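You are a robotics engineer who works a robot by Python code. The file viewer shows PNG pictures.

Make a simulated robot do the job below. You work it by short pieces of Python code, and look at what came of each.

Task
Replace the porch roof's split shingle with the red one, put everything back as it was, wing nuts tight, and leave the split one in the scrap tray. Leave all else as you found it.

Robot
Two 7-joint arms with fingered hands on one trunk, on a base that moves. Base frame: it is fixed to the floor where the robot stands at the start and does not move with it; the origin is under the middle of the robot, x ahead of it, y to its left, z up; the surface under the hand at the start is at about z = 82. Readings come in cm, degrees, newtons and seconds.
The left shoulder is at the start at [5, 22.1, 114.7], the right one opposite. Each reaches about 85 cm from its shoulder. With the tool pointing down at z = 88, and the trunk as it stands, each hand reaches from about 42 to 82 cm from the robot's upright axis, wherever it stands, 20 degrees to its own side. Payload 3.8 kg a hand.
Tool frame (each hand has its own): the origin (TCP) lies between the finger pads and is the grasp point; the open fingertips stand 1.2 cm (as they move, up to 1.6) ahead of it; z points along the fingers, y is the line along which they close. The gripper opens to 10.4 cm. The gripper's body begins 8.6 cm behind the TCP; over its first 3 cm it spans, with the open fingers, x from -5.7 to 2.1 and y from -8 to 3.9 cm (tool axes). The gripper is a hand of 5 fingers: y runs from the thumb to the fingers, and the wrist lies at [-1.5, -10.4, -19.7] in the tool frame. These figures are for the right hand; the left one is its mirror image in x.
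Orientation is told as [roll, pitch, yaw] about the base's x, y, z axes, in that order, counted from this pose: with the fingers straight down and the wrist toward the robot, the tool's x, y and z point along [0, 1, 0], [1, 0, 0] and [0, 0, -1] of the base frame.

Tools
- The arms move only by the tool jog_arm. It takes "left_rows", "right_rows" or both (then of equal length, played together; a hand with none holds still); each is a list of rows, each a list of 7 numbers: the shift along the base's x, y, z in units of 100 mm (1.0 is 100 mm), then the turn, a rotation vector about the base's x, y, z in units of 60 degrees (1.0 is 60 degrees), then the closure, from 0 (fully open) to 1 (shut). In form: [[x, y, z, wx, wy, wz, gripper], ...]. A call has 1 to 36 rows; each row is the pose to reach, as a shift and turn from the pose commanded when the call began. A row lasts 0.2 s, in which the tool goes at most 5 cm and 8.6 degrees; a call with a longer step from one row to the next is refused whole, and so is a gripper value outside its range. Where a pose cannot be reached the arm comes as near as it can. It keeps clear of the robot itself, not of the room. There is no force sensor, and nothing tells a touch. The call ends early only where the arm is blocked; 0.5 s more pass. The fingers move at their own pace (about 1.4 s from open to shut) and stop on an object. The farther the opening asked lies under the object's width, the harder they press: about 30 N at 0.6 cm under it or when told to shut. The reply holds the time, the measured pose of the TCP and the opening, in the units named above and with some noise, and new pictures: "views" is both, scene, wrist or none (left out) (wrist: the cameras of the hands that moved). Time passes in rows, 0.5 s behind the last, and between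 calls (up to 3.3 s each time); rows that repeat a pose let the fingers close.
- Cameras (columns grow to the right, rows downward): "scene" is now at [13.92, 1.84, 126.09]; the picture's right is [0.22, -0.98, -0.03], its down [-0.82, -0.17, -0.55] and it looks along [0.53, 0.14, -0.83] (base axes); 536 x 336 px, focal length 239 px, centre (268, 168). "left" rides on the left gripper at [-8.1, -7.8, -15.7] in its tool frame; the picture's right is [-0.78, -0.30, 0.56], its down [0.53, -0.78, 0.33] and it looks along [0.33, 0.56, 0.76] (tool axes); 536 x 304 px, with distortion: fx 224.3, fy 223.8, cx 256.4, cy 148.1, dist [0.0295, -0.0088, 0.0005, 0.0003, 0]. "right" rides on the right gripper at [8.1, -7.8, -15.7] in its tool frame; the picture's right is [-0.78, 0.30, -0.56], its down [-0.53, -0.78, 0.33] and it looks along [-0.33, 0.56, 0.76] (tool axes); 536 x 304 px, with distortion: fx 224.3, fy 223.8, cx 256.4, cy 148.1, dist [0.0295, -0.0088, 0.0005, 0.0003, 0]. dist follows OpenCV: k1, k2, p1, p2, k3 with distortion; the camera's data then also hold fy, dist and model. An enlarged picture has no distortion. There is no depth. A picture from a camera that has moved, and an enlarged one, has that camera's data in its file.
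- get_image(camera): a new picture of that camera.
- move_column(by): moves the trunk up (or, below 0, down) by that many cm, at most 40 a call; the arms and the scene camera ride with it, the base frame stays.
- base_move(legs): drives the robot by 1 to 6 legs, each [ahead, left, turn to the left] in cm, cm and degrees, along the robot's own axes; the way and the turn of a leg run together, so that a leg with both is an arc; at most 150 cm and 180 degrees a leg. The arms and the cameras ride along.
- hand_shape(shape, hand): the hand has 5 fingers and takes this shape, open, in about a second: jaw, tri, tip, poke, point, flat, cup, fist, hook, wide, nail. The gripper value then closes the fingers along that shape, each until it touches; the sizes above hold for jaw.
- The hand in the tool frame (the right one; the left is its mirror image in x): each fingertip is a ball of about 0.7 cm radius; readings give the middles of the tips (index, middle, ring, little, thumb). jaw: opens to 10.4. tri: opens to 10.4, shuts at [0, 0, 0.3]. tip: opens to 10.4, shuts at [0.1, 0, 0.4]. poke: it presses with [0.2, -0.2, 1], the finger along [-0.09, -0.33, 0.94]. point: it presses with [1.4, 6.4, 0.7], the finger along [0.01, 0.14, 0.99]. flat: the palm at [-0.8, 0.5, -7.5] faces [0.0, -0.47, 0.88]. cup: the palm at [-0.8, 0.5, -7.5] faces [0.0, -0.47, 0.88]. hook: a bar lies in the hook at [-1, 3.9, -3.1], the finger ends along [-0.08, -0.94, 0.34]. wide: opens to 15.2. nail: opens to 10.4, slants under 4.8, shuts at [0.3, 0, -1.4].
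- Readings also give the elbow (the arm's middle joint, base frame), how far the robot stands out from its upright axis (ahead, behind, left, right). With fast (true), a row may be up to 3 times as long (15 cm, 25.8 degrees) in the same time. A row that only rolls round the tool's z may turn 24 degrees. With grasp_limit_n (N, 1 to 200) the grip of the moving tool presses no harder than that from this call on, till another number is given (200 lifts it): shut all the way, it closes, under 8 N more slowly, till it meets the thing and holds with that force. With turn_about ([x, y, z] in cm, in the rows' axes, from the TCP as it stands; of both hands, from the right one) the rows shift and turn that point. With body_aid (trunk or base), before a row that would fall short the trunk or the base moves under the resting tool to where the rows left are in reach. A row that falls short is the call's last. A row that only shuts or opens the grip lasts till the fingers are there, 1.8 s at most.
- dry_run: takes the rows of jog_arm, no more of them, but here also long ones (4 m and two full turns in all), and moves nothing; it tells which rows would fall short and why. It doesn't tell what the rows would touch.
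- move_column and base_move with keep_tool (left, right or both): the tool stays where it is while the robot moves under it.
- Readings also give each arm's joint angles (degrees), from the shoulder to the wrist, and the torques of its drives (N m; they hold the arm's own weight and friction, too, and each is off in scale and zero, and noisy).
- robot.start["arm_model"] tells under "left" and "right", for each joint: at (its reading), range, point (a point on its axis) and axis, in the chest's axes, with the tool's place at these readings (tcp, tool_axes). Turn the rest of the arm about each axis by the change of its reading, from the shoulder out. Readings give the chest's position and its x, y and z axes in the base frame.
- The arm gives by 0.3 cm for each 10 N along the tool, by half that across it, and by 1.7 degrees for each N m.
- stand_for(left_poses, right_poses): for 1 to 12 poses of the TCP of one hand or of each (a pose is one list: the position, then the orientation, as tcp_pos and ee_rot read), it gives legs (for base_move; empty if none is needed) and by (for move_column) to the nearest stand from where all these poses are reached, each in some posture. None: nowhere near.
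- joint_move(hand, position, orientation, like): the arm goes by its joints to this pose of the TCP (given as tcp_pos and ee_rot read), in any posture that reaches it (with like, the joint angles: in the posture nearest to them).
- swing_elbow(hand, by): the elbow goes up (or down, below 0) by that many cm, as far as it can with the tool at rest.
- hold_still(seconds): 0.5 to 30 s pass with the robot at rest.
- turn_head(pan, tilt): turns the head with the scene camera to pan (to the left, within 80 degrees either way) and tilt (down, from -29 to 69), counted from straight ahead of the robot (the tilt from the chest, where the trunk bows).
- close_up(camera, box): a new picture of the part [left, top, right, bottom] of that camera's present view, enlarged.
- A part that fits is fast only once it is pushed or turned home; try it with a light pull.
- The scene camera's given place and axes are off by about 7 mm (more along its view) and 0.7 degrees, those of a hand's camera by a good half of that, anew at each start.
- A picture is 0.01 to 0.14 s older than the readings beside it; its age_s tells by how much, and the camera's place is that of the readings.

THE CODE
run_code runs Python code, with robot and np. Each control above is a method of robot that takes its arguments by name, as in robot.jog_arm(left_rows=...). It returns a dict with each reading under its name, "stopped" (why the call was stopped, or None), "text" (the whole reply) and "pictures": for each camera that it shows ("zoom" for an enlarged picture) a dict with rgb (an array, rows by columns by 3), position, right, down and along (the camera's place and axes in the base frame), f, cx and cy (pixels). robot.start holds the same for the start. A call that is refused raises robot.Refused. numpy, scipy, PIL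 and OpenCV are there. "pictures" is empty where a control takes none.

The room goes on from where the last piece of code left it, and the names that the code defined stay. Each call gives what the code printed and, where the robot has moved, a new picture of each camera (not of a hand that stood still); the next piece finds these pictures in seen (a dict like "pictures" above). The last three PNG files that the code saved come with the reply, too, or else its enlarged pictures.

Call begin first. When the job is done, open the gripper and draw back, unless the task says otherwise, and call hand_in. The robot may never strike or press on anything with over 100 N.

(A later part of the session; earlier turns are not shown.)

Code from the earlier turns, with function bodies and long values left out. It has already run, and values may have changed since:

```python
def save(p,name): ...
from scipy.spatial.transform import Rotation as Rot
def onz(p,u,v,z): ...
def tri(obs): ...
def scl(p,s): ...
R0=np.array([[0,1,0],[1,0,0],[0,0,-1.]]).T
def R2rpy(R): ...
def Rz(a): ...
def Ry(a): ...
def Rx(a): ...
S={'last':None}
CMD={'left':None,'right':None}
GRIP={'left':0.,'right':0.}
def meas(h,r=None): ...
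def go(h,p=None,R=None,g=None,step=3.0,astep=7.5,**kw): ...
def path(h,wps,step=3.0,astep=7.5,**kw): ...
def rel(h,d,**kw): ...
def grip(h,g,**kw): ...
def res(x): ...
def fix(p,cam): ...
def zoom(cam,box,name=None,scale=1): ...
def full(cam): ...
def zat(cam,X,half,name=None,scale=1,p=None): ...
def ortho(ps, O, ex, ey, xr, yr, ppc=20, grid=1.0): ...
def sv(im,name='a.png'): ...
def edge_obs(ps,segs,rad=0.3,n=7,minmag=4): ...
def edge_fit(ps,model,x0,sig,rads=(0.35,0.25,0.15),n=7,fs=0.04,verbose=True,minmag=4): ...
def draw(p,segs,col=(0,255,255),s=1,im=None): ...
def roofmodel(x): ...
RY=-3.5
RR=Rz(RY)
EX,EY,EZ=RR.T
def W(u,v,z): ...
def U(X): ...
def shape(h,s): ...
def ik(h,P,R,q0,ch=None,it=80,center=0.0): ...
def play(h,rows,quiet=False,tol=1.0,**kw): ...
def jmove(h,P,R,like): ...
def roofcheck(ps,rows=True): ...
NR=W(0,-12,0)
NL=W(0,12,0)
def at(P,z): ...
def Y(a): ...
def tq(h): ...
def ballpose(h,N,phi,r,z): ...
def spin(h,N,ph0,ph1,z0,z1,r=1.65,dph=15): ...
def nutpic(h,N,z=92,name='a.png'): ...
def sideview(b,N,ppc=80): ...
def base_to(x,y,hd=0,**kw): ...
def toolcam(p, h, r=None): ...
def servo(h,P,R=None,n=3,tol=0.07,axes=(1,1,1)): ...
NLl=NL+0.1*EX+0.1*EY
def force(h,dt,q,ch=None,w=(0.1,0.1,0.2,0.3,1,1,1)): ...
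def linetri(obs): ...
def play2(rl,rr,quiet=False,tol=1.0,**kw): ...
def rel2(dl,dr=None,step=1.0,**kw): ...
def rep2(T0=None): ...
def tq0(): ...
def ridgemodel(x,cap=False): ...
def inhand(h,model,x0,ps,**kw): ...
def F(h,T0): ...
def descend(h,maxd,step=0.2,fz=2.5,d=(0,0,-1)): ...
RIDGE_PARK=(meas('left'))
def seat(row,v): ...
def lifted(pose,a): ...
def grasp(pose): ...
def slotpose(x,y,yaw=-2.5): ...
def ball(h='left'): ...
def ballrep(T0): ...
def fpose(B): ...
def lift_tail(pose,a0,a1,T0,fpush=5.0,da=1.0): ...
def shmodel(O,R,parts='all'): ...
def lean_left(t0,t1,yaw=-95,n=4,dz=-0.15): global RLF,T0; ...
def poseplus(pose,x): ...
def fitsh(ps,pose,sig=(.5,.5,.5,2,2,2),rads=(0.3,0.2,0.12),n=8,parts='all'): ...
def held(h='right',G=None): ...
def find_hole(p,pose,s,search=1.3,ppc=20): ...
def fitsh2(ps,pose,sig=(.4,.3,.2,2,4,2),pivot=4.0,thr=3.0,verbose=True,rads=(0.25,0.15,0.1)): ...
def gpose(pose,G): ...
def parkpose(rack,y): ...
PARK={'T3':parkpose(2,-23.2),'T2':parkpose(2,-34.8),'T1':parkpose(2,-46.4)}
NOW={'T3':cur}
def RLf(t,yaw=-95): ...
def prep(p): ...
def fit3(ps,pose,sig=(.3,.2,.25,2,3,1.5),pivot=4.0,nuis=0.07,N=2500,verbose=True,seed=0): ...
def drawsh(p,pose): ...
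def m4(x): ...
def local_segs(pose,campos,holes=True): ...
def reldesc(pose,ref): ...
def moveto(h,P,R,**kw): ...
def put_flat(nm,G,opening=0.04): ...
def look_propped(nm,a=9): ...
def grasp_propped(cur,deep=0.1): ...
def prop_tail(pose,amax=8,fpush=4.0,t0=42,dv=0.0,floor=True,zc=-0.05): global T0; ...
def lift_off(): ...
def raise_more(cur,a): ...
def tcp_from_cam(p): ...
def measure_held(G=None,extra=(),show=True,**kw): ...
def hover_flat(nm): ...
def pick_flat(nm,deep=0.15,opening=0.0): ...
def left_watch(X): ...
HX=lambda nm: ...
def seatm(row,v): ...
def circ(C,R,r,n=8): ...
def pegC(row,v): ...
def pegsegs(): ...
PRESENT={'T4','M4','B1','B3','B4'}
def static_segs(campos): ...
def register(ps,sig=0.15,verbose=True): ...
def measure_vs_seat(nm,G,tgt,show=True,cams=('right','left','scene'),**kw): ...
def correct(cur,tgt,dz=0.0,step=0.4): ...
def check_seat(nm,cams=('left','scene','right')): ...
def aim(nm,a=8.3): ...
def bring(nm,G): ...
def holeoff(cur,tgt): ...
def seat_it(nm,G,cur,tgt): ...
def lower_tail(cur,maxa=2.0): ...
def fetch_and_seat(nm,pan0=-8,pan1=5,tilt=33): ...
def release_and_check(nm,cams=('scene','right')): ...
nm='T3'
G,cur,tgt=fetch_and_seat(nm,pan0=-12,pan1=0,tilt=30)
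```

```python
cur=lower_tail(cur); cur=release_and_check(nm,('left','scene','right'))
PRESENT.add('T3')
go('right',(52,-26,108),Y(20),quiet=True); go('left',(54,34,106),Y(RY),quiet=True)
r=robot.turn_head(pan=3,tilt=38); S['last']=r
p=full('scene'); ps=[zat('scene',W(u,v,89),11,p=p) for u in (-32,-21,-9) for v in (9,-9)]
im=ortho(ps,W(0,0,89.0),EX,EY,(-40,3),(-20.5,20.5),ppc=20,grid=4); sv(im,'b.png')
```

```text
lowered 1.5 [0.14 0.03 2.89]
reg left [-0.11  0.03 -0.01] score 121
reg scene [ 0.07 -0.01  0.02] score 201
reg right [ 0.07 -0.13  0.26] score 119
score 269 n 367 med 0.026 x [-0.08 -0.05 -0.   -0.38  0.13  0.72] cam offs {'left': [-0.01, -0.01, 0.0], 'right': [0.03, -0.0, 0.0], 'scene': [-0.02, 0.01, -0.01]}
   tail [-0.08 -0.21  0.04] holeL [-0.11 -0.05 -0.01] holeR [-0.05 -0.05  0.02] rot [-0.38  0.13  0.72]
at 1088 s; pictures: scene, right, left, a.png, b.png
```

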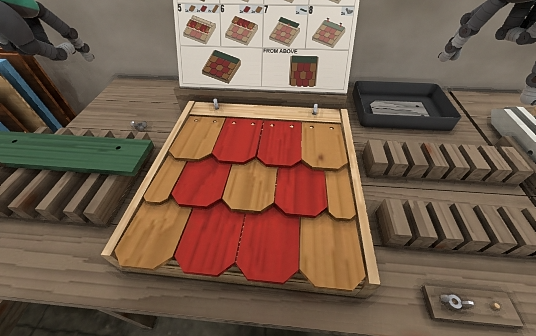

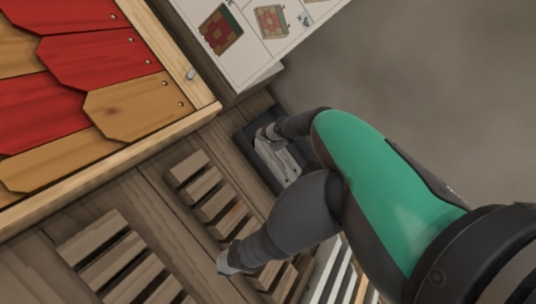

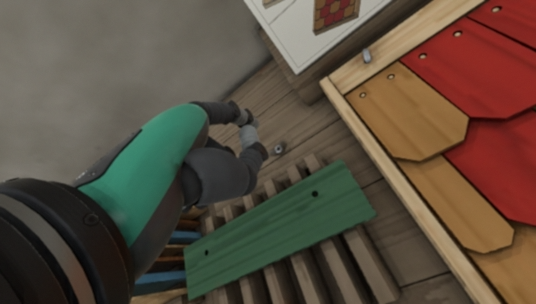

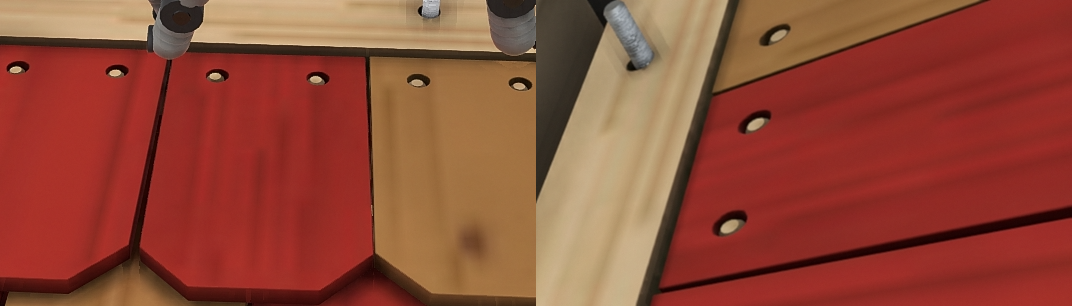

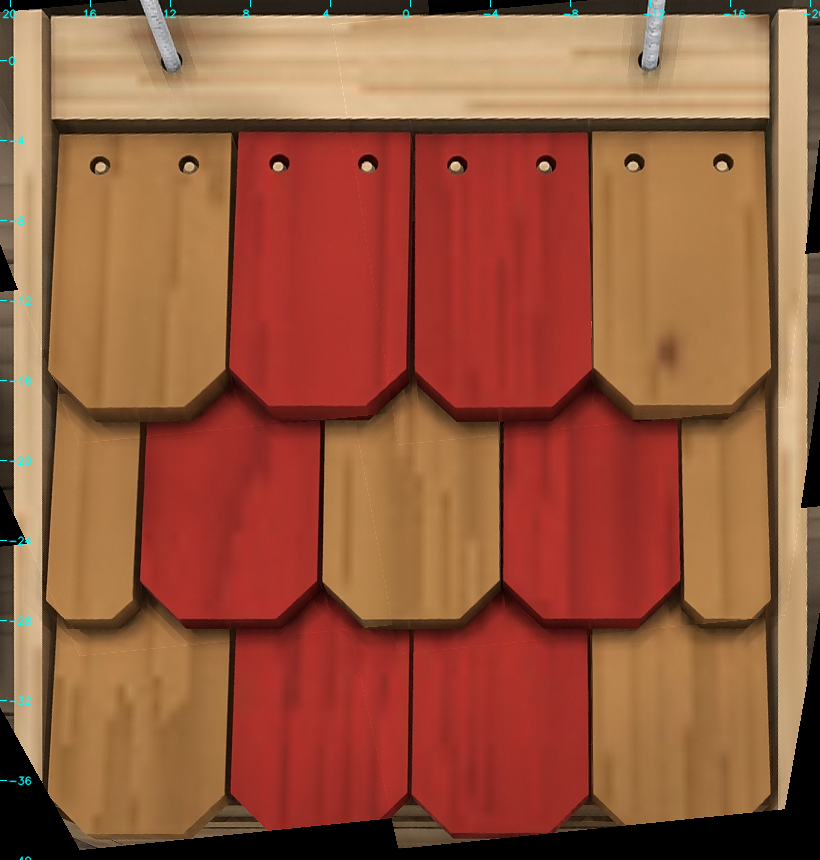

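```python
shape('left','jaw'); r=robot.turn_head(pan=35,tilt=33); S['last']=r
Pp,Rp=RIDGE_PARK
go('left',at(Pp,95),Rp,quiet=True)
p=full('scene'); ps=[zat('scene',(56,y,88.3),10,p=p) for y in (36,55)]+[zoom('left',[230,100,536,274])]
xp=edge_fit(ps,ridgemodel,[56,46.4,88.35,-3.6,0,0],[1,1,0.1,2,.1,.1],rads=(0.5,0.3,0.15),n=20); print(Pp,R2rpy(Rp))
sv(np.hstack([draw(ps[0],ridgemodel(xp))[:306],draw(ps[2],ridgemodel(xp))]))
```

```text
n 132 med 0.016 inl 0.89 x [55.91 46.47 88.35 -3.26  0.08 -0.05] sd [0.01 0.01 0.01 0.06 0.07 0.03]
[56.01 46.01 88.33] [ 0.2 -0.4 -3.5]
at 1092 s; pictures: scene, left, a.png
```

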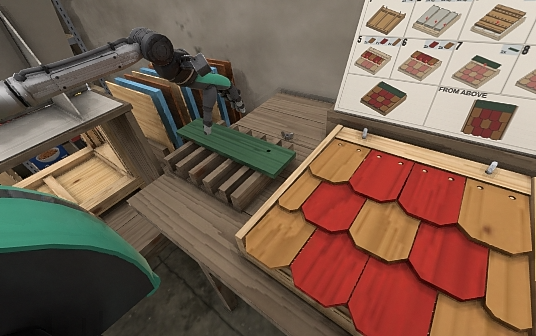

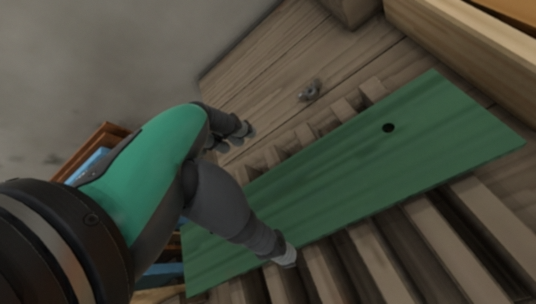

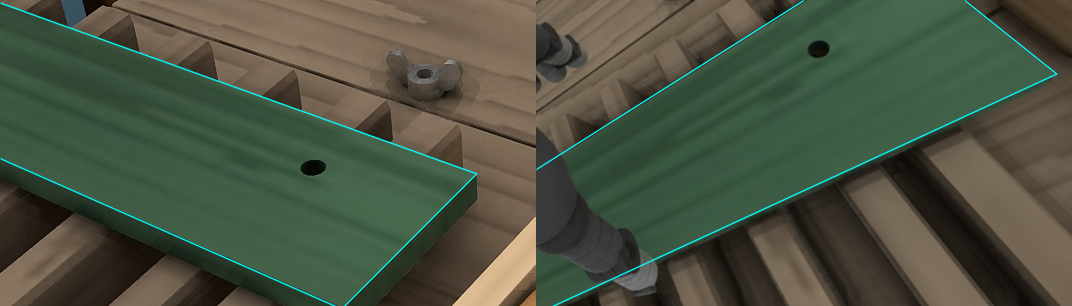

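```python
Rg=Rz(xp[3])@R0; Pg=xp[:3]+[0,-0.4,-0.15]
moveto('left',Pg+[0,0,3],Rg,step=1.5,quiet=True); rel('left',(0,0,-0.5),quiet=True); T0=tq0()
moveto('left',Pg+[0,0,0.6],Rg,step=0.7,quiet=True); print(F('left',T0)); moveto('left',Pg,Rg,step=0.3); print(F('left',T0))
grip('left',1.0,grasp_limit_n=16,quiet=True); r=robot.hold_still(seconds=1); S['last']=r; tq('left')
rel('left',(0,0,1.5),step=0.4,quiet=True); rel('left',(0,0,6),step=1,quiet=True)
r=robot.turn_head(pan=3,tilt=35); S['last']=r
Rg=Rz(RY)@Ry(4.2)@R0; Pg=W(-12.0,-0.4,90.5-0.15)
path('left',[((55,25,96),None),(Pg+[0,0,5],Rg),(Pg+[0,0,2],None)],step=2)
p=full('scene'); ps=[zat('scene',W(-12,v,92),8,p=p) for v in (-12,14)]+[zoom('left',[268,20,536,172]),zoom('left',[268,130,536,282])]
xg=edge_fit(ps,ridgemodel,[*W(-12,0,92.5),RY,4.2,0],[1,1,0.3,2,2,2],rads=(0.5,0.3,0.15),n=20); print(U(xg[:3]))
sv(np.hstack([draw(ps[0],ridgemodel(xg)),draw(ps[1],ridgemodel(xg))]))
```

```text
[ 0.34  0.67 -0.14]
left t 1095.7 pos [55.94, 45.88, 88.22] rot [0.0, 0.1, -2.9] w 9.92 q [47.5, 94.5, -44.2, 103.9, 85.0, -45.6, 11.1] stopped None
[ 1.31 -0.03 -1.23]
   tq [8.42, 10.98, 8.43, -0.46, -0.09, 0.94, 0.05] tips [[-0.57, 4.94, 0.44], [1.12, 5.02, 0.38], [2.84, 5.02, -0.02], [4.14, 4.72, -1.45], [-0.02, -5.21, 0.37]]
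left t 1107.2 pos [57.91, 4.22, 92.37] rot [0.1, 4.2, -3.5] w 9.0 q [74.8, 29.0, -58.6, 109.1, 42.8, -98.1, 58.4] stopped None
n 96 med 0.011 inl 0.96 x [58.1   4.68 92.46 -3.67  4.05 -1.05] sd [0.01 0.02 0.01 0.09 0.13 0.1 ]
[-12.09   0.14  92.46]
at 1107 s; pictures: scene, left, a.png
```

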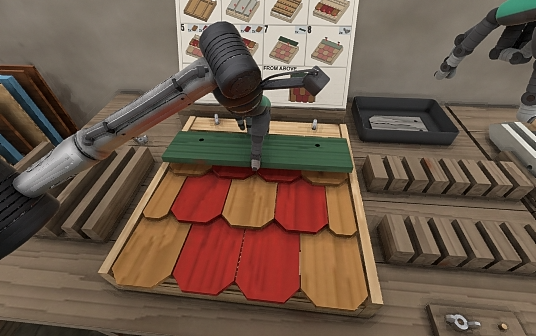

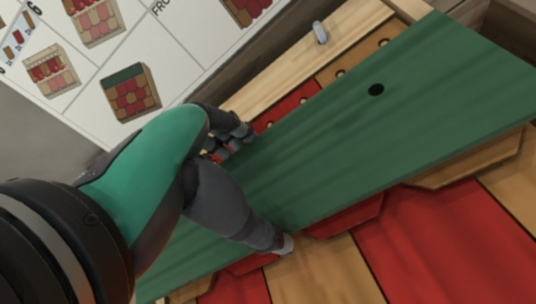

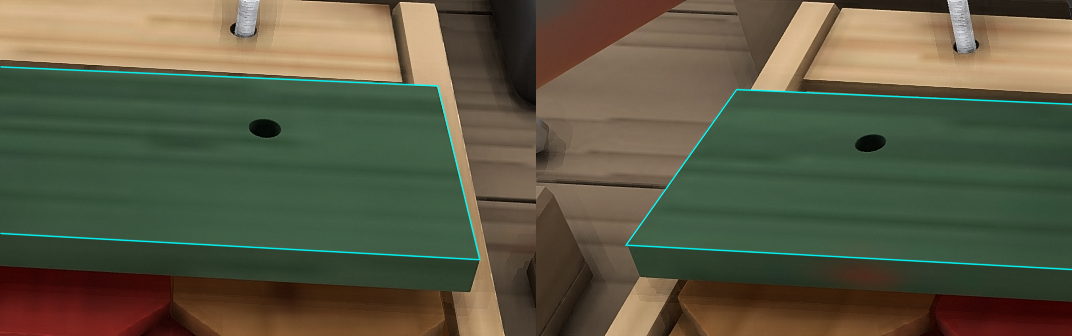

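```python
go('left',CMD['left'][0]-0.14*EY+0.09*EX+[0,0,-1.2],Rz(RY)@Rx(0.9)@Rz(-RY)@CMD['left'][1],step=0.5,quiet=True)
descend('left',1.4,step=0.17,fz=3.5)
grip('left',0.0,quiet=True); rel('left',(0,0,2),step=0.7,quiet=True); rel('left',(0,0,5),step=1.5,quiet=True)
go('left',W(-12,20,99),None,quiet=True); shape('left','tip'); shape('right','tip')
Re=Rz(RY)@Ry(4.2)@R0
path('right',[(W(-12,-21,102),Re,0.55),(W(-12,-19.6,95),None)],quiet=True); go('left',W(-12,19.6,95),Re,0.55,quiet=True)
moveto('right',W(-12,-19.6,94),Re); moveto('left',W(-12,19.6,94),Re)
def ridge_segs(x,holes=True):
    sg=ridgemodel(x); c=np.array(x[:3]); R=Rz(x[3])@Ry(x[4])@Rx(x[5])
    if holes:
        for s in (1,-1): sg+=circ(c+R@np.array([1.5,12*s,0]),R,0.55)
    return sg
p=full('scene'); ps=[zat('scene',W(-12,v,90),8,p=p) for v in (-12,12)]+[zoom('left',[230,80,536,254]),zoom('right',[0,80,306,254])]
xg=edge_fit(ps,ridge_segs,[*W(-12,0,90.5),RY,4.2,0],[1,1,0.1,2,.3,.2],rads=(0.4,0.25,0.15),n=10); print(U(xg[:3]))
sv(np.hstack([draw(ps[0],ridge_segs(xg)),draw(ps[1],ridge_segs(xg))]))
```

```text
descend [(90.98, 0.5), (90.84, -0.6), (90.75, -0.2), (90.57, 0.5), (90.3, 0.2), (90.28, 4.3)]
right t 1126.2 pos [57.14, -15.13, 93.86] rot [0.1, 4.1, -3.0] w 4.68 q [86.8, 51.8, -68.6, 117.8, 57.2, -89.1, 63.8] stopped None
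left t 1127.0 pos [59.2, 24.28, 94.05] rot [-0.2, 4.2, -3.5] w 4.52 q [65.9, 59.0, -42.7, 112.9, 58.9, -85.8, 38.1] stopped None
n 388 med 0.015 inl 0.95 x [58.45  4.41 90.4  -3.31  3.94  0.01] sd [0.01 0.   0.01 0.04 0.19 0.04]
[-11.72  -0.11  90.4 ]
at 1127 s; pictures: scene, right, left, a.png
```

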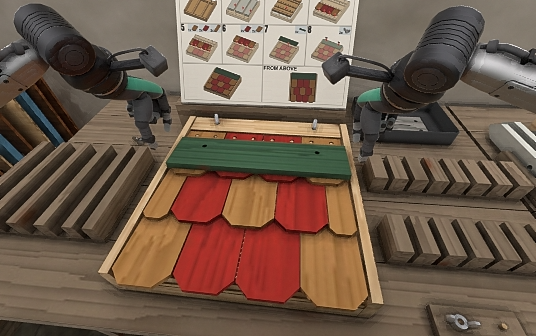

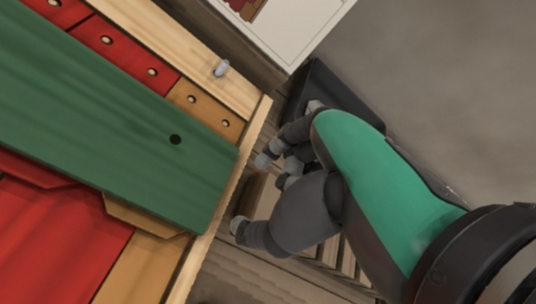

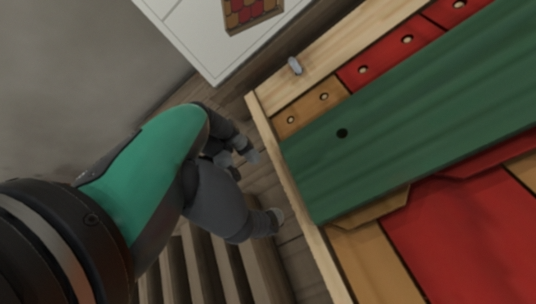

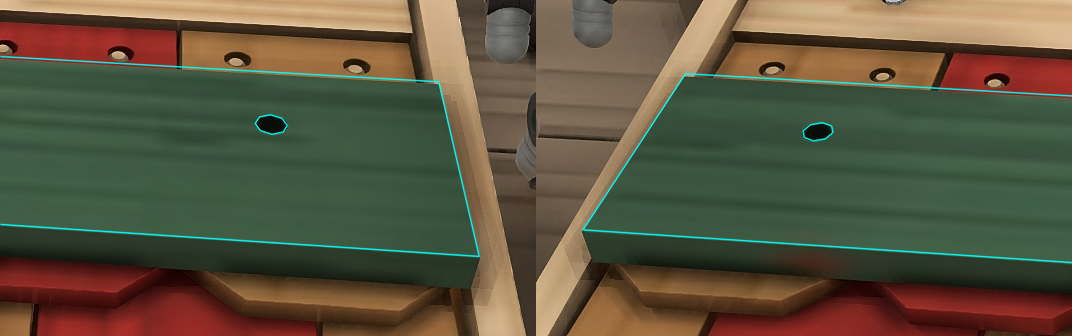

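```python
uc,vc=-11.78,-0.1
rel2(W(uc,vc+19.4,91.3)-meas('left')[0],W(uc,vc-19.4,91.3)-meas('right')[0],quiet=True); rel2((0,0,-0.3),quiet=True); T0=tq0(); rep2()
rel2((0,0,90.45-meas('left')[0][2]),(0,0,90.45-meas('right')[0][2]),step=0.3,quiet=True); rep2(T0)
rel2(W(uc,vc+18.95,90.45)-meas('left')[0],W(uc,vc-18.95,90.45)-meas('right')[0],step=0.25,quiet=True); rep2(T0)
for i in range(8):
    rel2(-0.13*EY,0.13*EY,quiet=True)
    f=[abs((F(h,T0)@RR)[1]) for h in ('left','right')]; print(np.round(f,1),end=' ')
    if np.mean(f)>8.5: break
rep2(T0)
rel2((0,0,0.8),step=0.2,quiet=True); rep2(T0)
e1=zat('scene',W(-12,15,91),5); e2=zat('scene',W(-12,-15,91),5); sv(np.hstack([e1['rgb'],e2['rgb']]))
```

```text
left [-11.6   19.28  90.97] F  idx [-0.01, 3.01, 0.37] th [-0.06, -3.1, 0.35]
   right [-11.75 -19.5   90.87] F  idx [-0.03, 2.97, 0.38] th [0.06, -3.08, 0.3]
   left [-11.63  19.2   90.49] F [0.93 0.2  0.36] idx [-0.05, 3.09, 0.4] th [-0.06, -3.1, 0.35]
   right [-11.66 -19.45  90.59] F [ 0.52  0.56 -0.34] idx [-0.03, 2.97, 0.38] th [0.06, -3.08, 0.3]
   left [-11.83  19.1   90.42] F [1.23 0.61 0.19] idx [-0.04, 3.0, 0.35] th [-0.04, -3.21, 0.31]
   right [-12.04 -19.12  90.4 ] F [ 1.26  0.11 -0.24] idx [0.02, 3.16, 0.34] th [0.06, -3.08, 0.3]
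[0.5 1.1] [0.6 1.5] [1.9 3.7] [4.3 5.2] [5.6 7.9] [ 8.6 11.3]    left [-11.84  18.5   90.37] F [1.17 8.59 0.27] idx [0.03, 3.1, 0.35] th [0.09, -3.12, 0.3]
   right [-11.82 -18.8   90.45] F [ -1.7  -11.34   3.06] idx [0.05, 3.01, 0.38] th [-0.16, -3.14, 0.17]
   left [-11.78  18.55  91.14] F [ 1.48 10.08 -2.3 ] idx [0.05, 3.01, 0.4] th [0.09, -3.12, 0.3]
   right [-11.98 -18.84  90.92] F [ -0.67 -10.48  -0.87] idx [-0.01, 3.06, 0.39] th [0.03, -3.11, 0.31]
at 1136 s; pictures: scene, right, left, a.png
```

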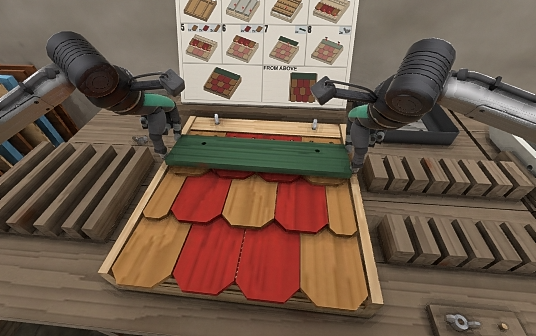

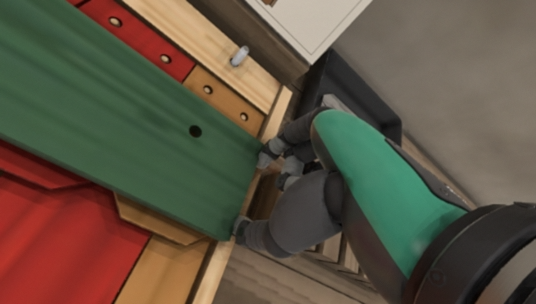

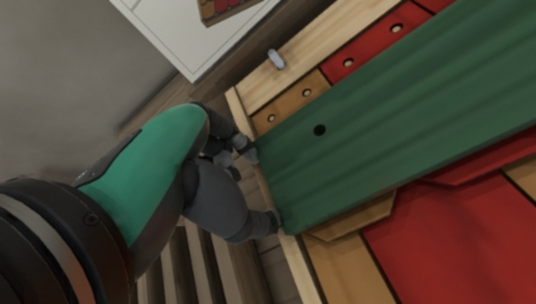

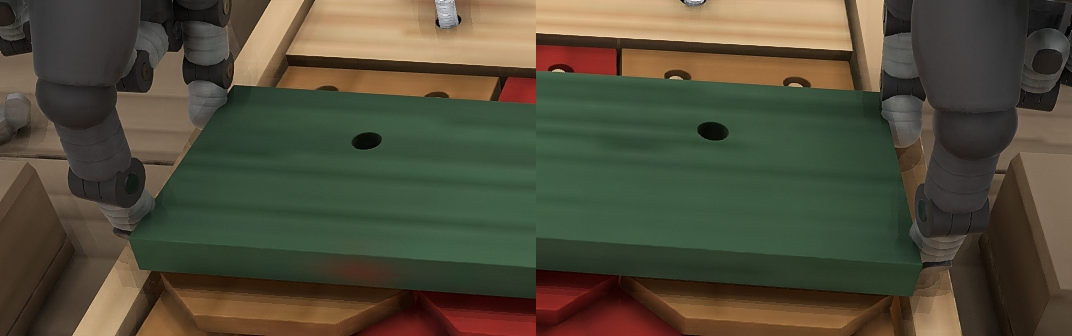

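```python
def rot2(dR,d=(0,0,0),n=6):
    c=(CMD['left'][0]+CMD['right'][0])/2; rv=Rot.from_matrix(dR).as_rotvec(); d=np.array(d,float)
    rows=[[(c+Rot.from_rotvec(rv*i/n).as_matrix()@(CMD[h][0]-c)+d*i/n,Rot.from_rotvec(rv*i/n).as_matrix()@CMD[h][1],GRIP[h]) for i in range(1,n+1)] for h in ('left','right')]
    play2(*rows,quiet=True)
rel2((0,0,2.5),step=0.4,quiet=True)
rot2(Rz(RY)@Ry(-4.2)@Rz(-RY),2.0*EX); rep2(T0)
pS=full('scene'); sL=zat('scene',W(0,12,91),2,p=pS); sR=zat('scene',W(0,-12,91),2,p=pS); wL=zat('left',W(0,12,91),3); wR=zat('right',W(0,-12,91),3)
ims=[ortho(p,W(0,v,91.4),EX,EY,(-1.2,1.2),(-1.2,1.2),ppc=110,grid=0.4) for p,v in ((sL,12),(wL,12),(sR,-12),(wR,-12))]
sv(np.hstack(ims))
```

```text
left [-9.78 18.56 93.66] F [ 0.95  9.87 -2.03] idx [0.05, 3.01, 0.4] th [-0.05, -3.07, 0.3]
   right [ -9.89 -18.72  93.41] F [ -1.58 -10.24  -0.83] idx [0.08, 3.0, 0.41] th [-0.03, -3.08, 0.33]
at 1140 s; pictures: scene, right, left, a.png
```

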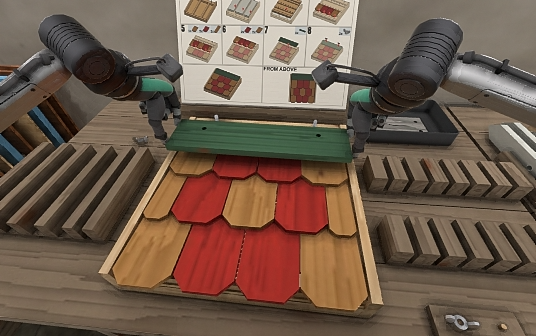

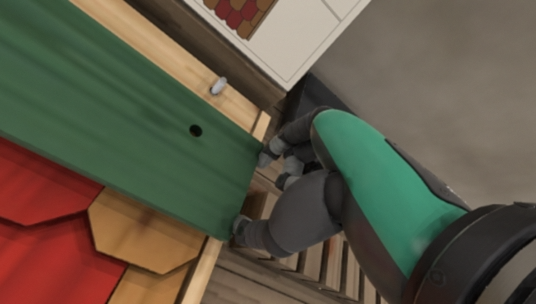

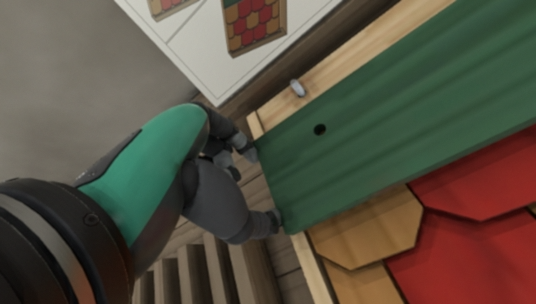

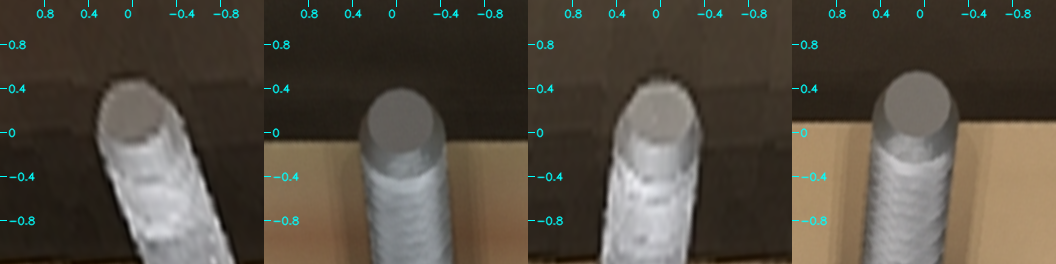

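```python
STUD={1:W(0.17,12.0,91.4),-1:W(0.17,-12.0,91.4)}
def measure_ridge(z,show=True):
    p=full('scene'); ps=[zat('scene',W(-4,v,z-1.5),9,p=p) for v in (-11,11)]; ps=register(ps+[zat('scene',W(-16,0,89),14,p=p)],sig=0.08)[:2]
    ps+=[zoom('left',[230,80,536,254]),zoom('right',[0,80,306,254])]
    c=(meas('left')[0]+meas('right')[0])/2
    def m(x): return ridge_segs(x)
    x=edge_fit(ps,m,[c[0],c[1],c[2]+0.03,RY,0,0],[1,1,0.1,2,2,1],rads=(0.35,0.2,0.12),n=10,verbose=False)
    x=edge_fit(ps[:2],m,x,[1,1,0.01,2,0.1,0.05],rads=(0.12,0.08),n=10)
    R=Rz(x[3])@Ry(x[4])@Rx(x[5]); offs=[(x[:3]+R@np.array([1.5,12*s,-1.45])-STUD[s])@RR for s in (1,-1)]; print('hole bottoms vs stud tops',offs)
    if show: sv(np.hstack([draw(ps[1],ridge_segs(x)),draw(ps[0],ridge_segs(x))]))
    return x,offs
rel2(8.5*EX,step=0.6,quiet=True); rep2(T0)
xg,offs=measure_ridge(93.6)
```

```text
left [-1.31 18.56 93.55] F [ 1.99 11.2  -4.4 ] idx [-0.02, 3.11, 0.35] th [-0.05, -3.07, 0.3]
   right [ -1.34 -18.7   93.4 ] F [ -0.04 -10.5   -3.66] idx [0.08, 3.0, 0.41] th [-0.03, -3.08, 0.33]
reg scene [-0.04 -0.02  0.08] score 618
n 178 med 0.007 inl 0.98 x [68.97  3.81 93.38 -3.48  0.13  0.29] sd [0.02 0.01 0.01 0.08 0.08 0.05]
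hole bottoms vs stud tops [array([ 0.13, -0.05,  0.59]), array([ 0.14, -0.05,  0.47])]
at 1143 s; pictures: scene, right, left, a.png
```

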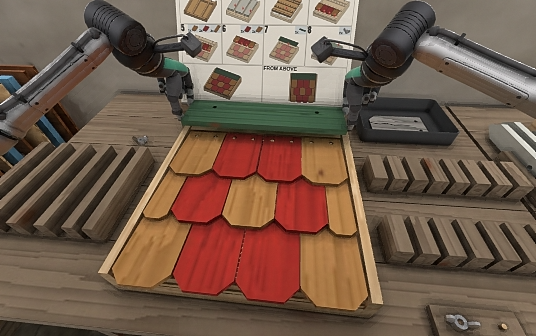

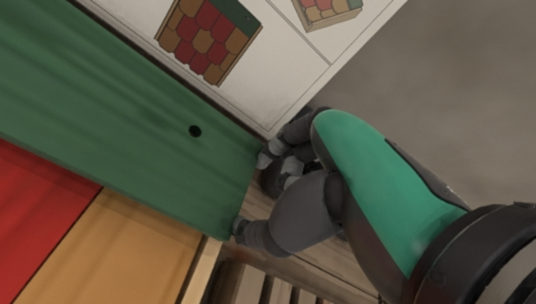

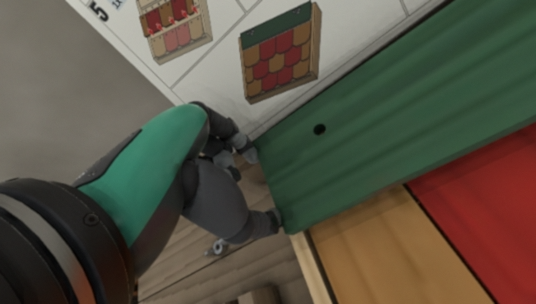

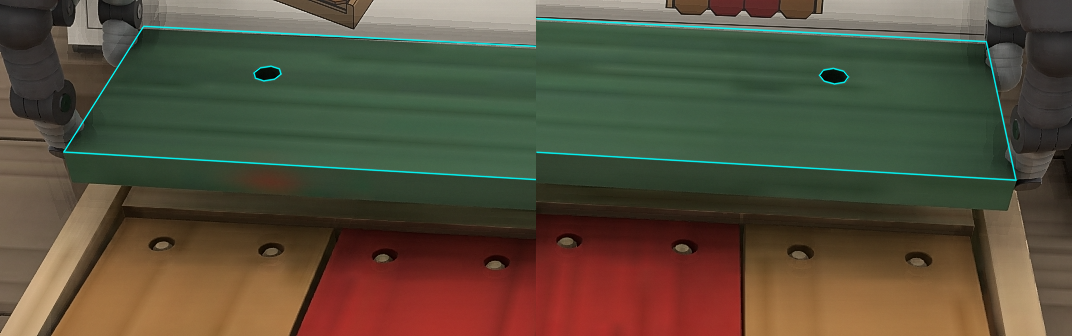

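```python
rel2(-0.11*EX+0.05*EY+[0,0,-0.2],-0.11*EX+0.05*EY+[0,0,-0.1],step=0.1,quiet=True); T0=tq0()
def lower2(n,step=0.15,lim=3.0):
    for i in range(n):
        rel2((0,0,-step),step=0.15,quiet=True); f=[F(h,T0)@RR for h in ('left','right')]; print(round(float(meas('left')[0][2]),2),round(float(meas('right')[0][2]),2),f[0],f[1])
        if max(f[0][2],f[1][2])>lim: return True
    return False
hit=lower2(8)
xg,offs=measure_ridge(92.5)
```

```text
93.21 93.19 [-0.6  -0.7   0.59] [-0.34  0.41  0.37]
93.05 93.03 [ 0.25 -1.71 -0.43] [-0.26  1.33  0.52]
93.0 92.97 [-0.   -1.49  0.41] [-1.02  0.77  0.68]
92.94 92.78 [-0.47 -1.49 -0.2 ] [-0.29  1.16  0.78]
92.55 92.57 [-0.05 -1.   -0.18] [-0.42  0.74  0.26]
92.51 92.39 [-0.12 -1.75  0.42] [-0.13  1.26 -0.1 ]
92.53 92.27 [-0.22 -1.14 -0.54] [-0.71  0.56  0.31]
92.3 92.01 [ 0.73 -1.68 -0.61] [-0.22  1.28 -0.3 ]
reg scene [-0.14 -0.02  0.11] score 578
n 177 med 0.007 inl 0.95 x [68.88  3.9  92.04 -3.43  0.46  0.22] sd [0.02 0.01 0.01 0.08 0.08 0.05]
hole bottoms vs stud tops [array([ 0.02,  0.03, -0.78]), array([ 0.05,  0.03, -0.87])]
at 1150 s; pictures: scene, right, left, a.png
```

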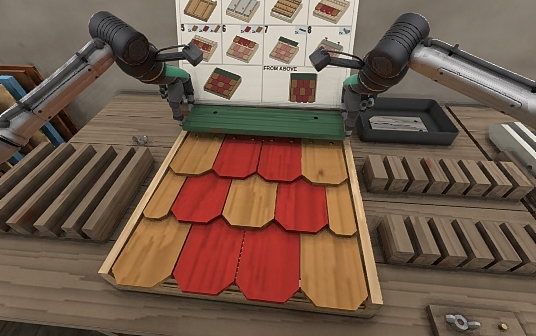

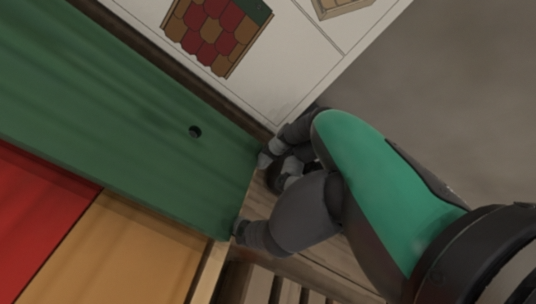

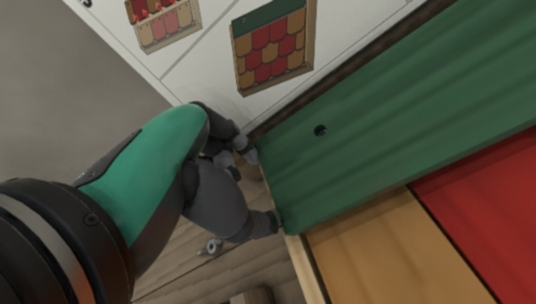

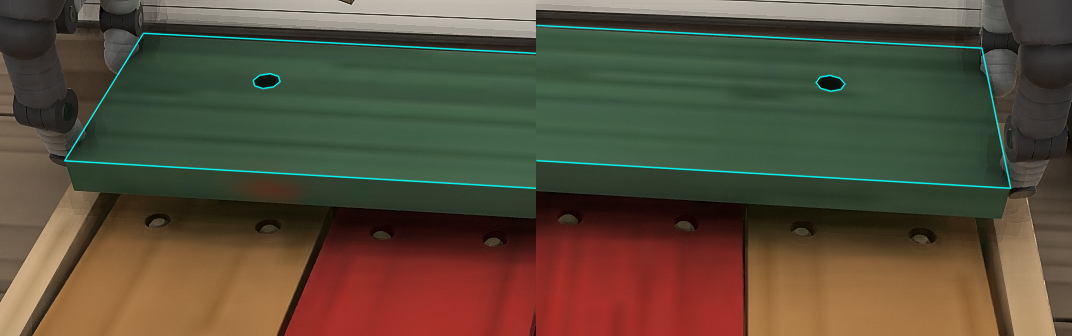

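```python
rel2((0,0,-1.0),step=0.2,quiet=True); rep2(T0); hit=lower2(9,0.14,2.8)
rel2(1.3*EY+[0,0,0.1],-1.3*EY+[0,0,0.1],step=0.2,quiet=True); rel2((0,0,6),step=1.5,quiet=True)
go('right',(52,-26,106),Y(10),quiet=True); go('left',(64,32,100),Y(RY),quiet=True)
p=full('scene'); ps=[zat('scene',W(-3,v,90),9,p=p) for v in (-11,11)]; ps=register(ps+[zat('scene',W(-16,0,89),14,p=p)],sig=0.08)
xg=edge_fit(ps[:2]+[zat('left',W(-1,12,90),9)],ridge_segs,[*W(-1.33,0,90.13),RY,0,0],[.3,.3,0.2,1,1,1],rads=(0.2,0.12),n=10); print(U(xg[:3]))
sv(np.hstack([ps[1]['rgb'],ps[0]['rgb']]))
```

```text
left [-1.46 18.69 91.3 ] F [-0.14 -1.14  0.21] idx [0.0, 2.95, 0.39] th [0.02, -3.13, 0.32]
   right [ -1.41 -18.64  91.03] F [-0.51  0.78  0.38] idx [-0.03, 2.99, 0.42] th [0.03, -3.13, 0.28]
91.06 90.96 [ 0.1  -0.9  -0.03] [-0.48  0.51  0.05]
90.95 90.91 [-0.43 -0.78 -0.18] [ 0.07  0.55 -0.27]
90.8 90.77 [ 0.11 -1.55  0.16] [-0.29  1.1   0.48]
90.61 90.49 [ 0.4  -1.11 -0.34] [-0.42  0.6   0.02]
90.54 90.46 [-0.14 -0.92 -0.67] [ 0.3   0.99 -0.09]
90.35 90.41 [-0.13 -0.95 -0.16] [-0.56  0.48  0.24]
90.24 90.31 [ 0.09 -1.56 -0.12] [0.34 1.63 0.11]
90.2 90.28 [ 0.23 -1.09  1.22] [0.1  0.39 2.14]
90.24 90.32 [ 0.72 -1.19  3.82] [-0.72  0.43  4.69]
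reg scene [-0.01 -0.04  0.1 ] score 417
n 251 med 0.051 inl 0.66 x [69.09  3.76 89.94 -2.31  2.47  0.84] sd [0.04 0.01 0.03 0.16 0.29 0.1 ]
[-1.06 -0.1  89.94]
at 1164 s; pictures: scene, right, left, a.png
```

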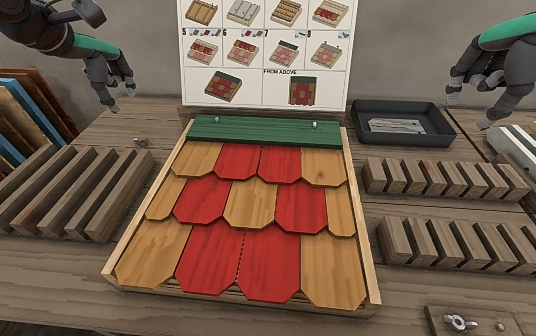

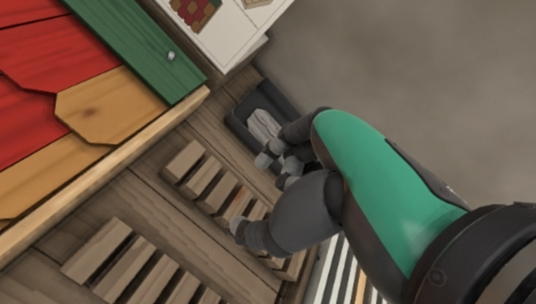

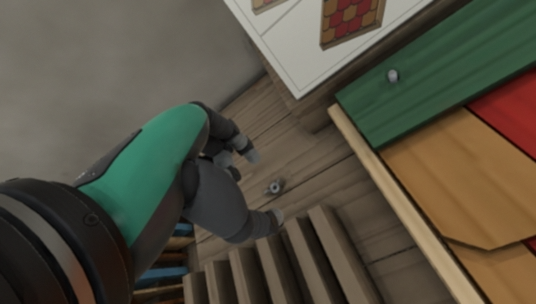

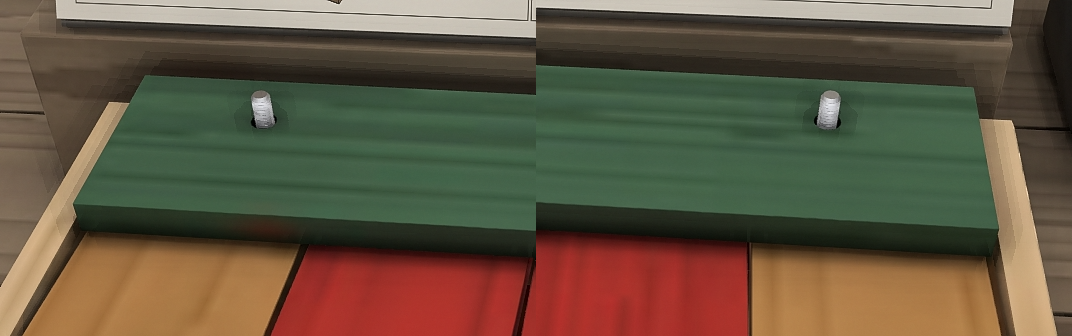

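```python
p=full('scene'); save(scl(p,2),'s.png')
a=zat('scene',[71,38,83],4,'a.png')
b=zat('left',[71,38,83],4,'b.png')
print(S['last']['text'])
```

```text
time: 1164.0
left_tcp_pos: [64.01, 31.94, 100.14]
left_ee_rot: [0.0, -0.3, -3.5]
left_grip_width: 4.62
left_shape: tip
left_fingertips: [[-0.08, 2.93, 0.39], [0.95, -0.39, -4.63], [2.49, -0.76, -5.45], [3.6, -0.8, -6.21], [-0.03, -3.01, 0.35]]
left_joint angles: [71.1, 60.5, -38.8, 99.4, 63.2, -82.6, 23.8]
left_joint torques: [14.08, 4.52, 7.09, 1.34, -0.2, 0.66, 0.01]
left_elbow: [26.27, 46.36, 105.12]
right_tcp_pos: [51.99, -25.88, 106.0]
right_ee_rot: [-0.2, 0.2, 10.1]
right_grip_width: 4.7
right_shape: tip
right_fingertips: [[-0.01, 3.05, 0.39], [-0.92, -0.41, -4.72], [-2.51, -0.7, -5.51], [-3.67, -0.71, -6.21], [-0.04, -3.17, 0.33]]
right_joint angles: [91.0, 75.4, -52.7, 123.2, 81.5, -85.4, 35.8]
right_joint torques: [11.89, 1.61, 5.11, -1.74, -0.45, 0.66, -0.04]
right_elbow: [20.98, -49.77, 111.25]
left joints allow a turn about the tool's z of: [100.0, -140.0]
trunk travel left (down, up): [-19.0, 26.6]
robot x, y, heading: [4.84, -0.38, -0.1]
stands out: [63.8, 35.3, 54.3, 57.1]
chest position: [7.26, -0.05, 112.02]
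chest axes: [[0.9838, -0.0017, -0.179], [0.0017, 1.0, -0.0001], [0.179, -0.0002, 0.9838]]
head pan, tilt: [3.1, 34.9]
at 1164 s; pictures: s.png, a.png, b.png
```

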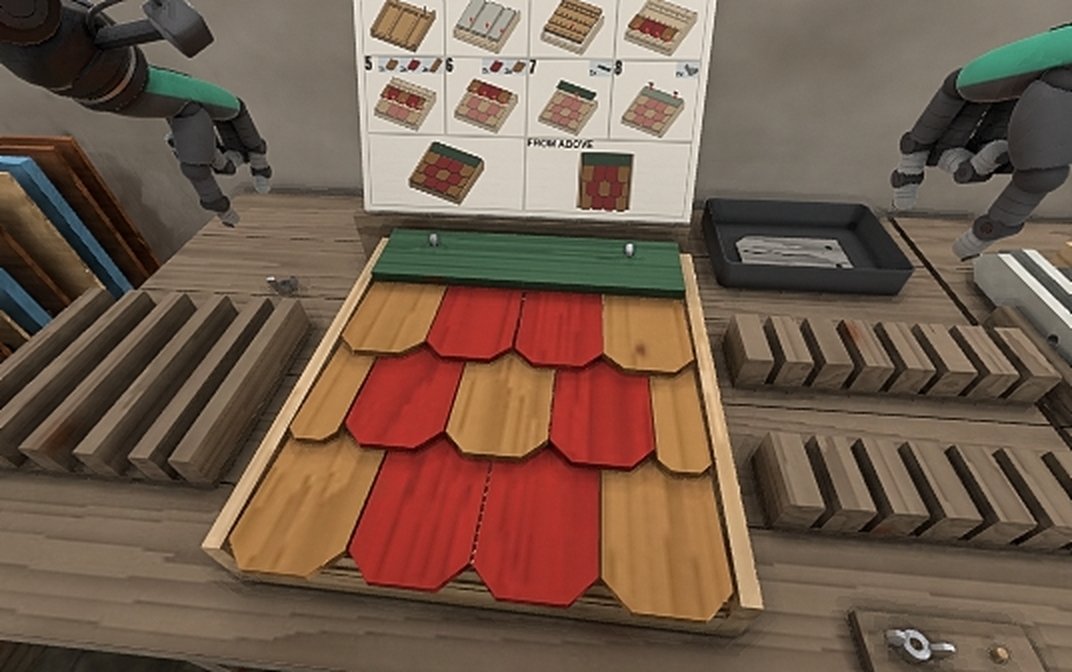

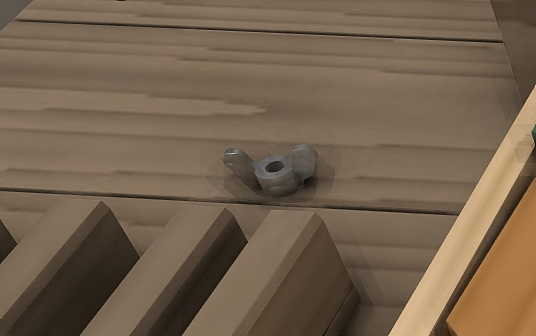

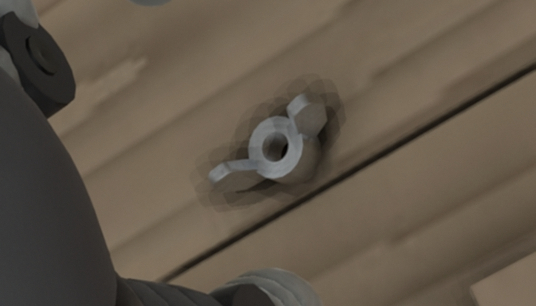

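```python
print(onz(a,273,165,83.2), onz(b,275,146,83.2), tri([(a,273,165),(b,275,146)]) if False else '')
print(onz(a,231,150,84.2),onz(a,304,146,84.2), onz(b,216,174,84.2), onz(b,296,103,84.2))
c=zat('scene',at(NL,90.5),3); d=zat('scene',at(NR,90.5),3)
sv(np.hstack([c['rgb'],d['rgb']]),'a.png')
sv(np.hstack([sideview(c,NL,70),sideview(d,NR,70)]),'b.png')
print(STUD,NL,NR,NLl)
```

```text
[71.17 37.81 83.2 ] [71.01 37.63 83.2 ] 
[70.96 39.28 84.2 ] [71.36 36.05 84.2 ] [70.81 39.22 84.2 ] [71.26 36.13 84.2 ]
{1: array([71.06, 15.77, 91.4 ]), -1: array([69.6 , -8.19, 91.4 ])} [70.89 15.78  0.  ] [69.43 -8.18  0.  ] [71.   15.87  0.  ]
at 1164 s; pictures: a.png, b.png
```

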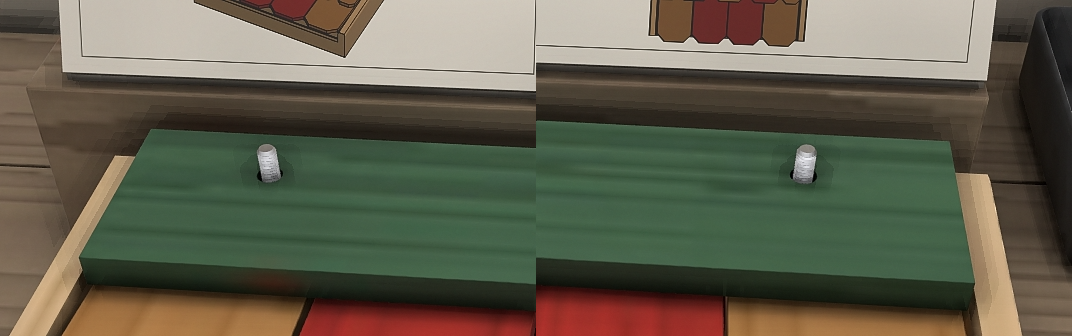

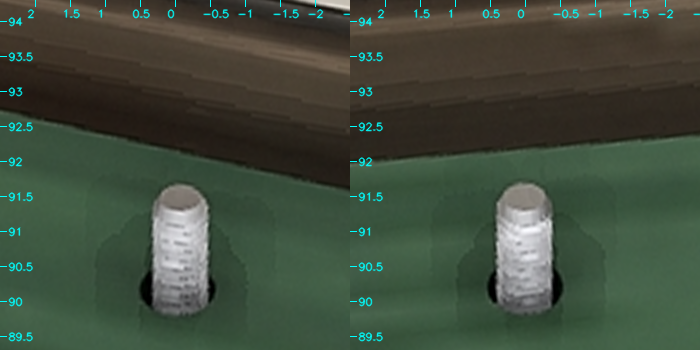

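```python
h='left'
shape(h,'tri'); 
go(h,np.array([71.1,37.7,96]),Y(7.6),0.7)
go(h,np.array([71.1,37.7,88]),Y(7.6),0.7,step=2)
print(S['last']['left_fingertips'])
b=zat('left',[71.1,37.7,83.2],4,'b.png'); a=zat('scene',[71,37.7,84.5],5,'a.png')
```

```text
left t 1166.3 pos [71.12, 37.72, 95.92] rot [0.2, 0.1, 7.5] w 3.51 q [74.5, 51.4, -42.3, 78.2, 53.1, -77.7, 22.1] stopped None
left t 1167.7 pos [71.13, 37.73, 87.99] rot [0.4, 0.0, 7.7] w 3.18 q [65.4, 51.9, -43.0, 78.8, 50.6, -68.6, 24.2] stopped None
[[-0.92, 2.25, 0.38], [0.89, 2.14, 0.35], [2.5, -0.68, -5.59], [3.58, -0.82, -6.11], [0.0, -2.42, 0.3]]
at 1168 s; pictures: scene, left, b.png, a.png
```

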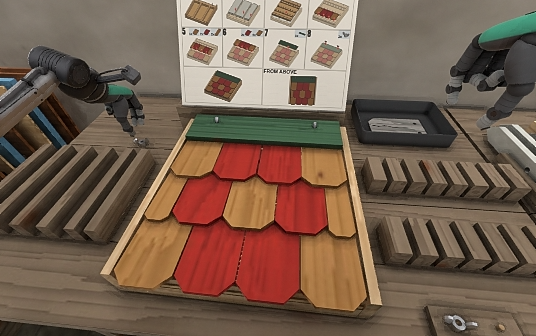

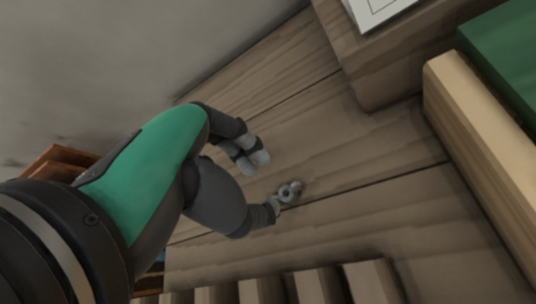

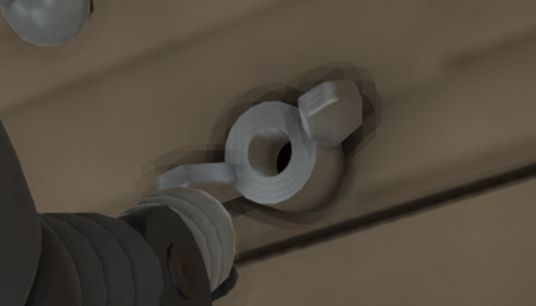

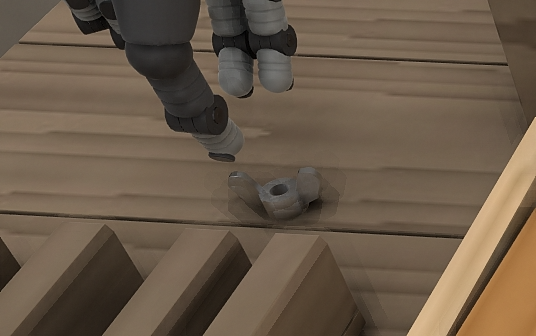

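```python
print(onz(b,270,152,83.2), onz(a,279,189,83.2), onz(toolcam(b,h),270,152,4.8))
go(h,np.array([71.1,37.7,84.6]),step=1)
b=zat('left',[71.1,37.7,83.2],4,'b.png'); a=zat('scene',[71,37.7,83.5],5,'a.png')
```

```text
[71.15 37.67 83.2 ] [71.13 37.74 83.2 ] [-0.09  0.01  4.8 ]
left t 1168.8 pos [71.11, 37.62, 84.59] rot [0.4, 0.0, 7.7] w 3.18 q [62.3, 51.3, -43.5, 77.6, 49.2, -64.7, 24.7] stopped None
at 1169 s; pictures: scene, left, b.png, a.png
```

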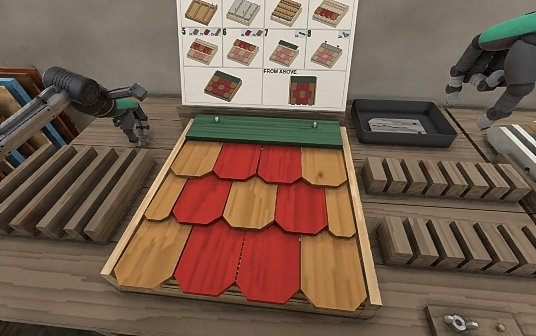

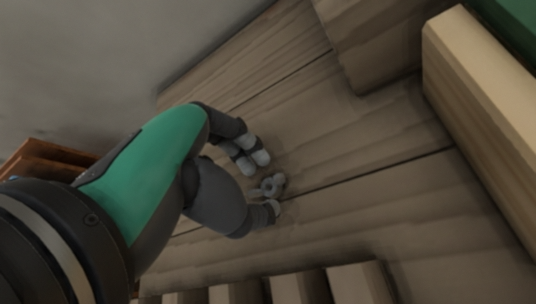

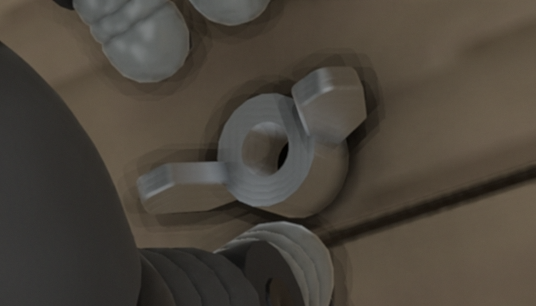

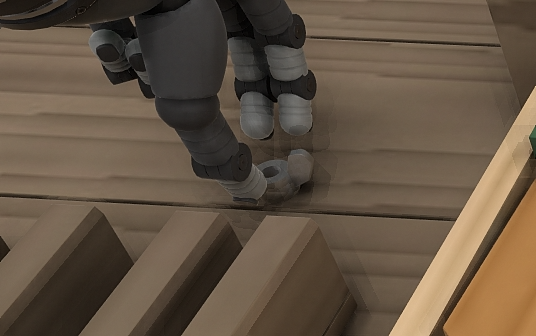

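```python
T0=tq0()
go(h,np.array([71.12,37.7,83.25]),step=0.5); print(F(h,T0))
grip(h,1.0,grasp_limit_n=8); print(F(h,T0), S['last']['left_fingertips'])
b=zat('left',[71.1,37.7,83.2],4,'b.png')
rel(h,[0,0,4],step=0.8)
b2=zat('left',meas(h)[0],4,'c.png'); a=zat('scene',meas(h)[0],5,'a.png')
```

```text
left t 1169.8 pos [71.08, 37.78, 83.3] rot [0.4, 0.0, 7.7] w 3.18 q [61.0, 50.9, -43.8, 76.9, 48.6, -63.0, 24.9] stopped None
[-0.03  0.08  0.26]
left t 1170.8 pos [71.08, 37.79, 83.34] rot [0.4, -0.1, 7.7] w 1.26 q [61.0, 50.9, -43.7, 77.0, 48.6, -63.0, 24.9] stopped None
[0.21 0.14 1.14] [[-0.86, 1.26, 0.46], [0.88, 1.12, 0.46], [2.5, -0.68, -5.59], [3.58, -0.82, -6.11], [0.04, -1.56, 0.22]]
left t 1172.3 pos [71.0, 37.7, 87.15] rot [0.4, 0.0, 7.7] w 0.98 q [66.0, 52.8, -44.6, 79.3, 51.3, -67.7, 25.0] stopped None
at 1172 s; pictures: scene, left, b.png, c.png, a.png
```

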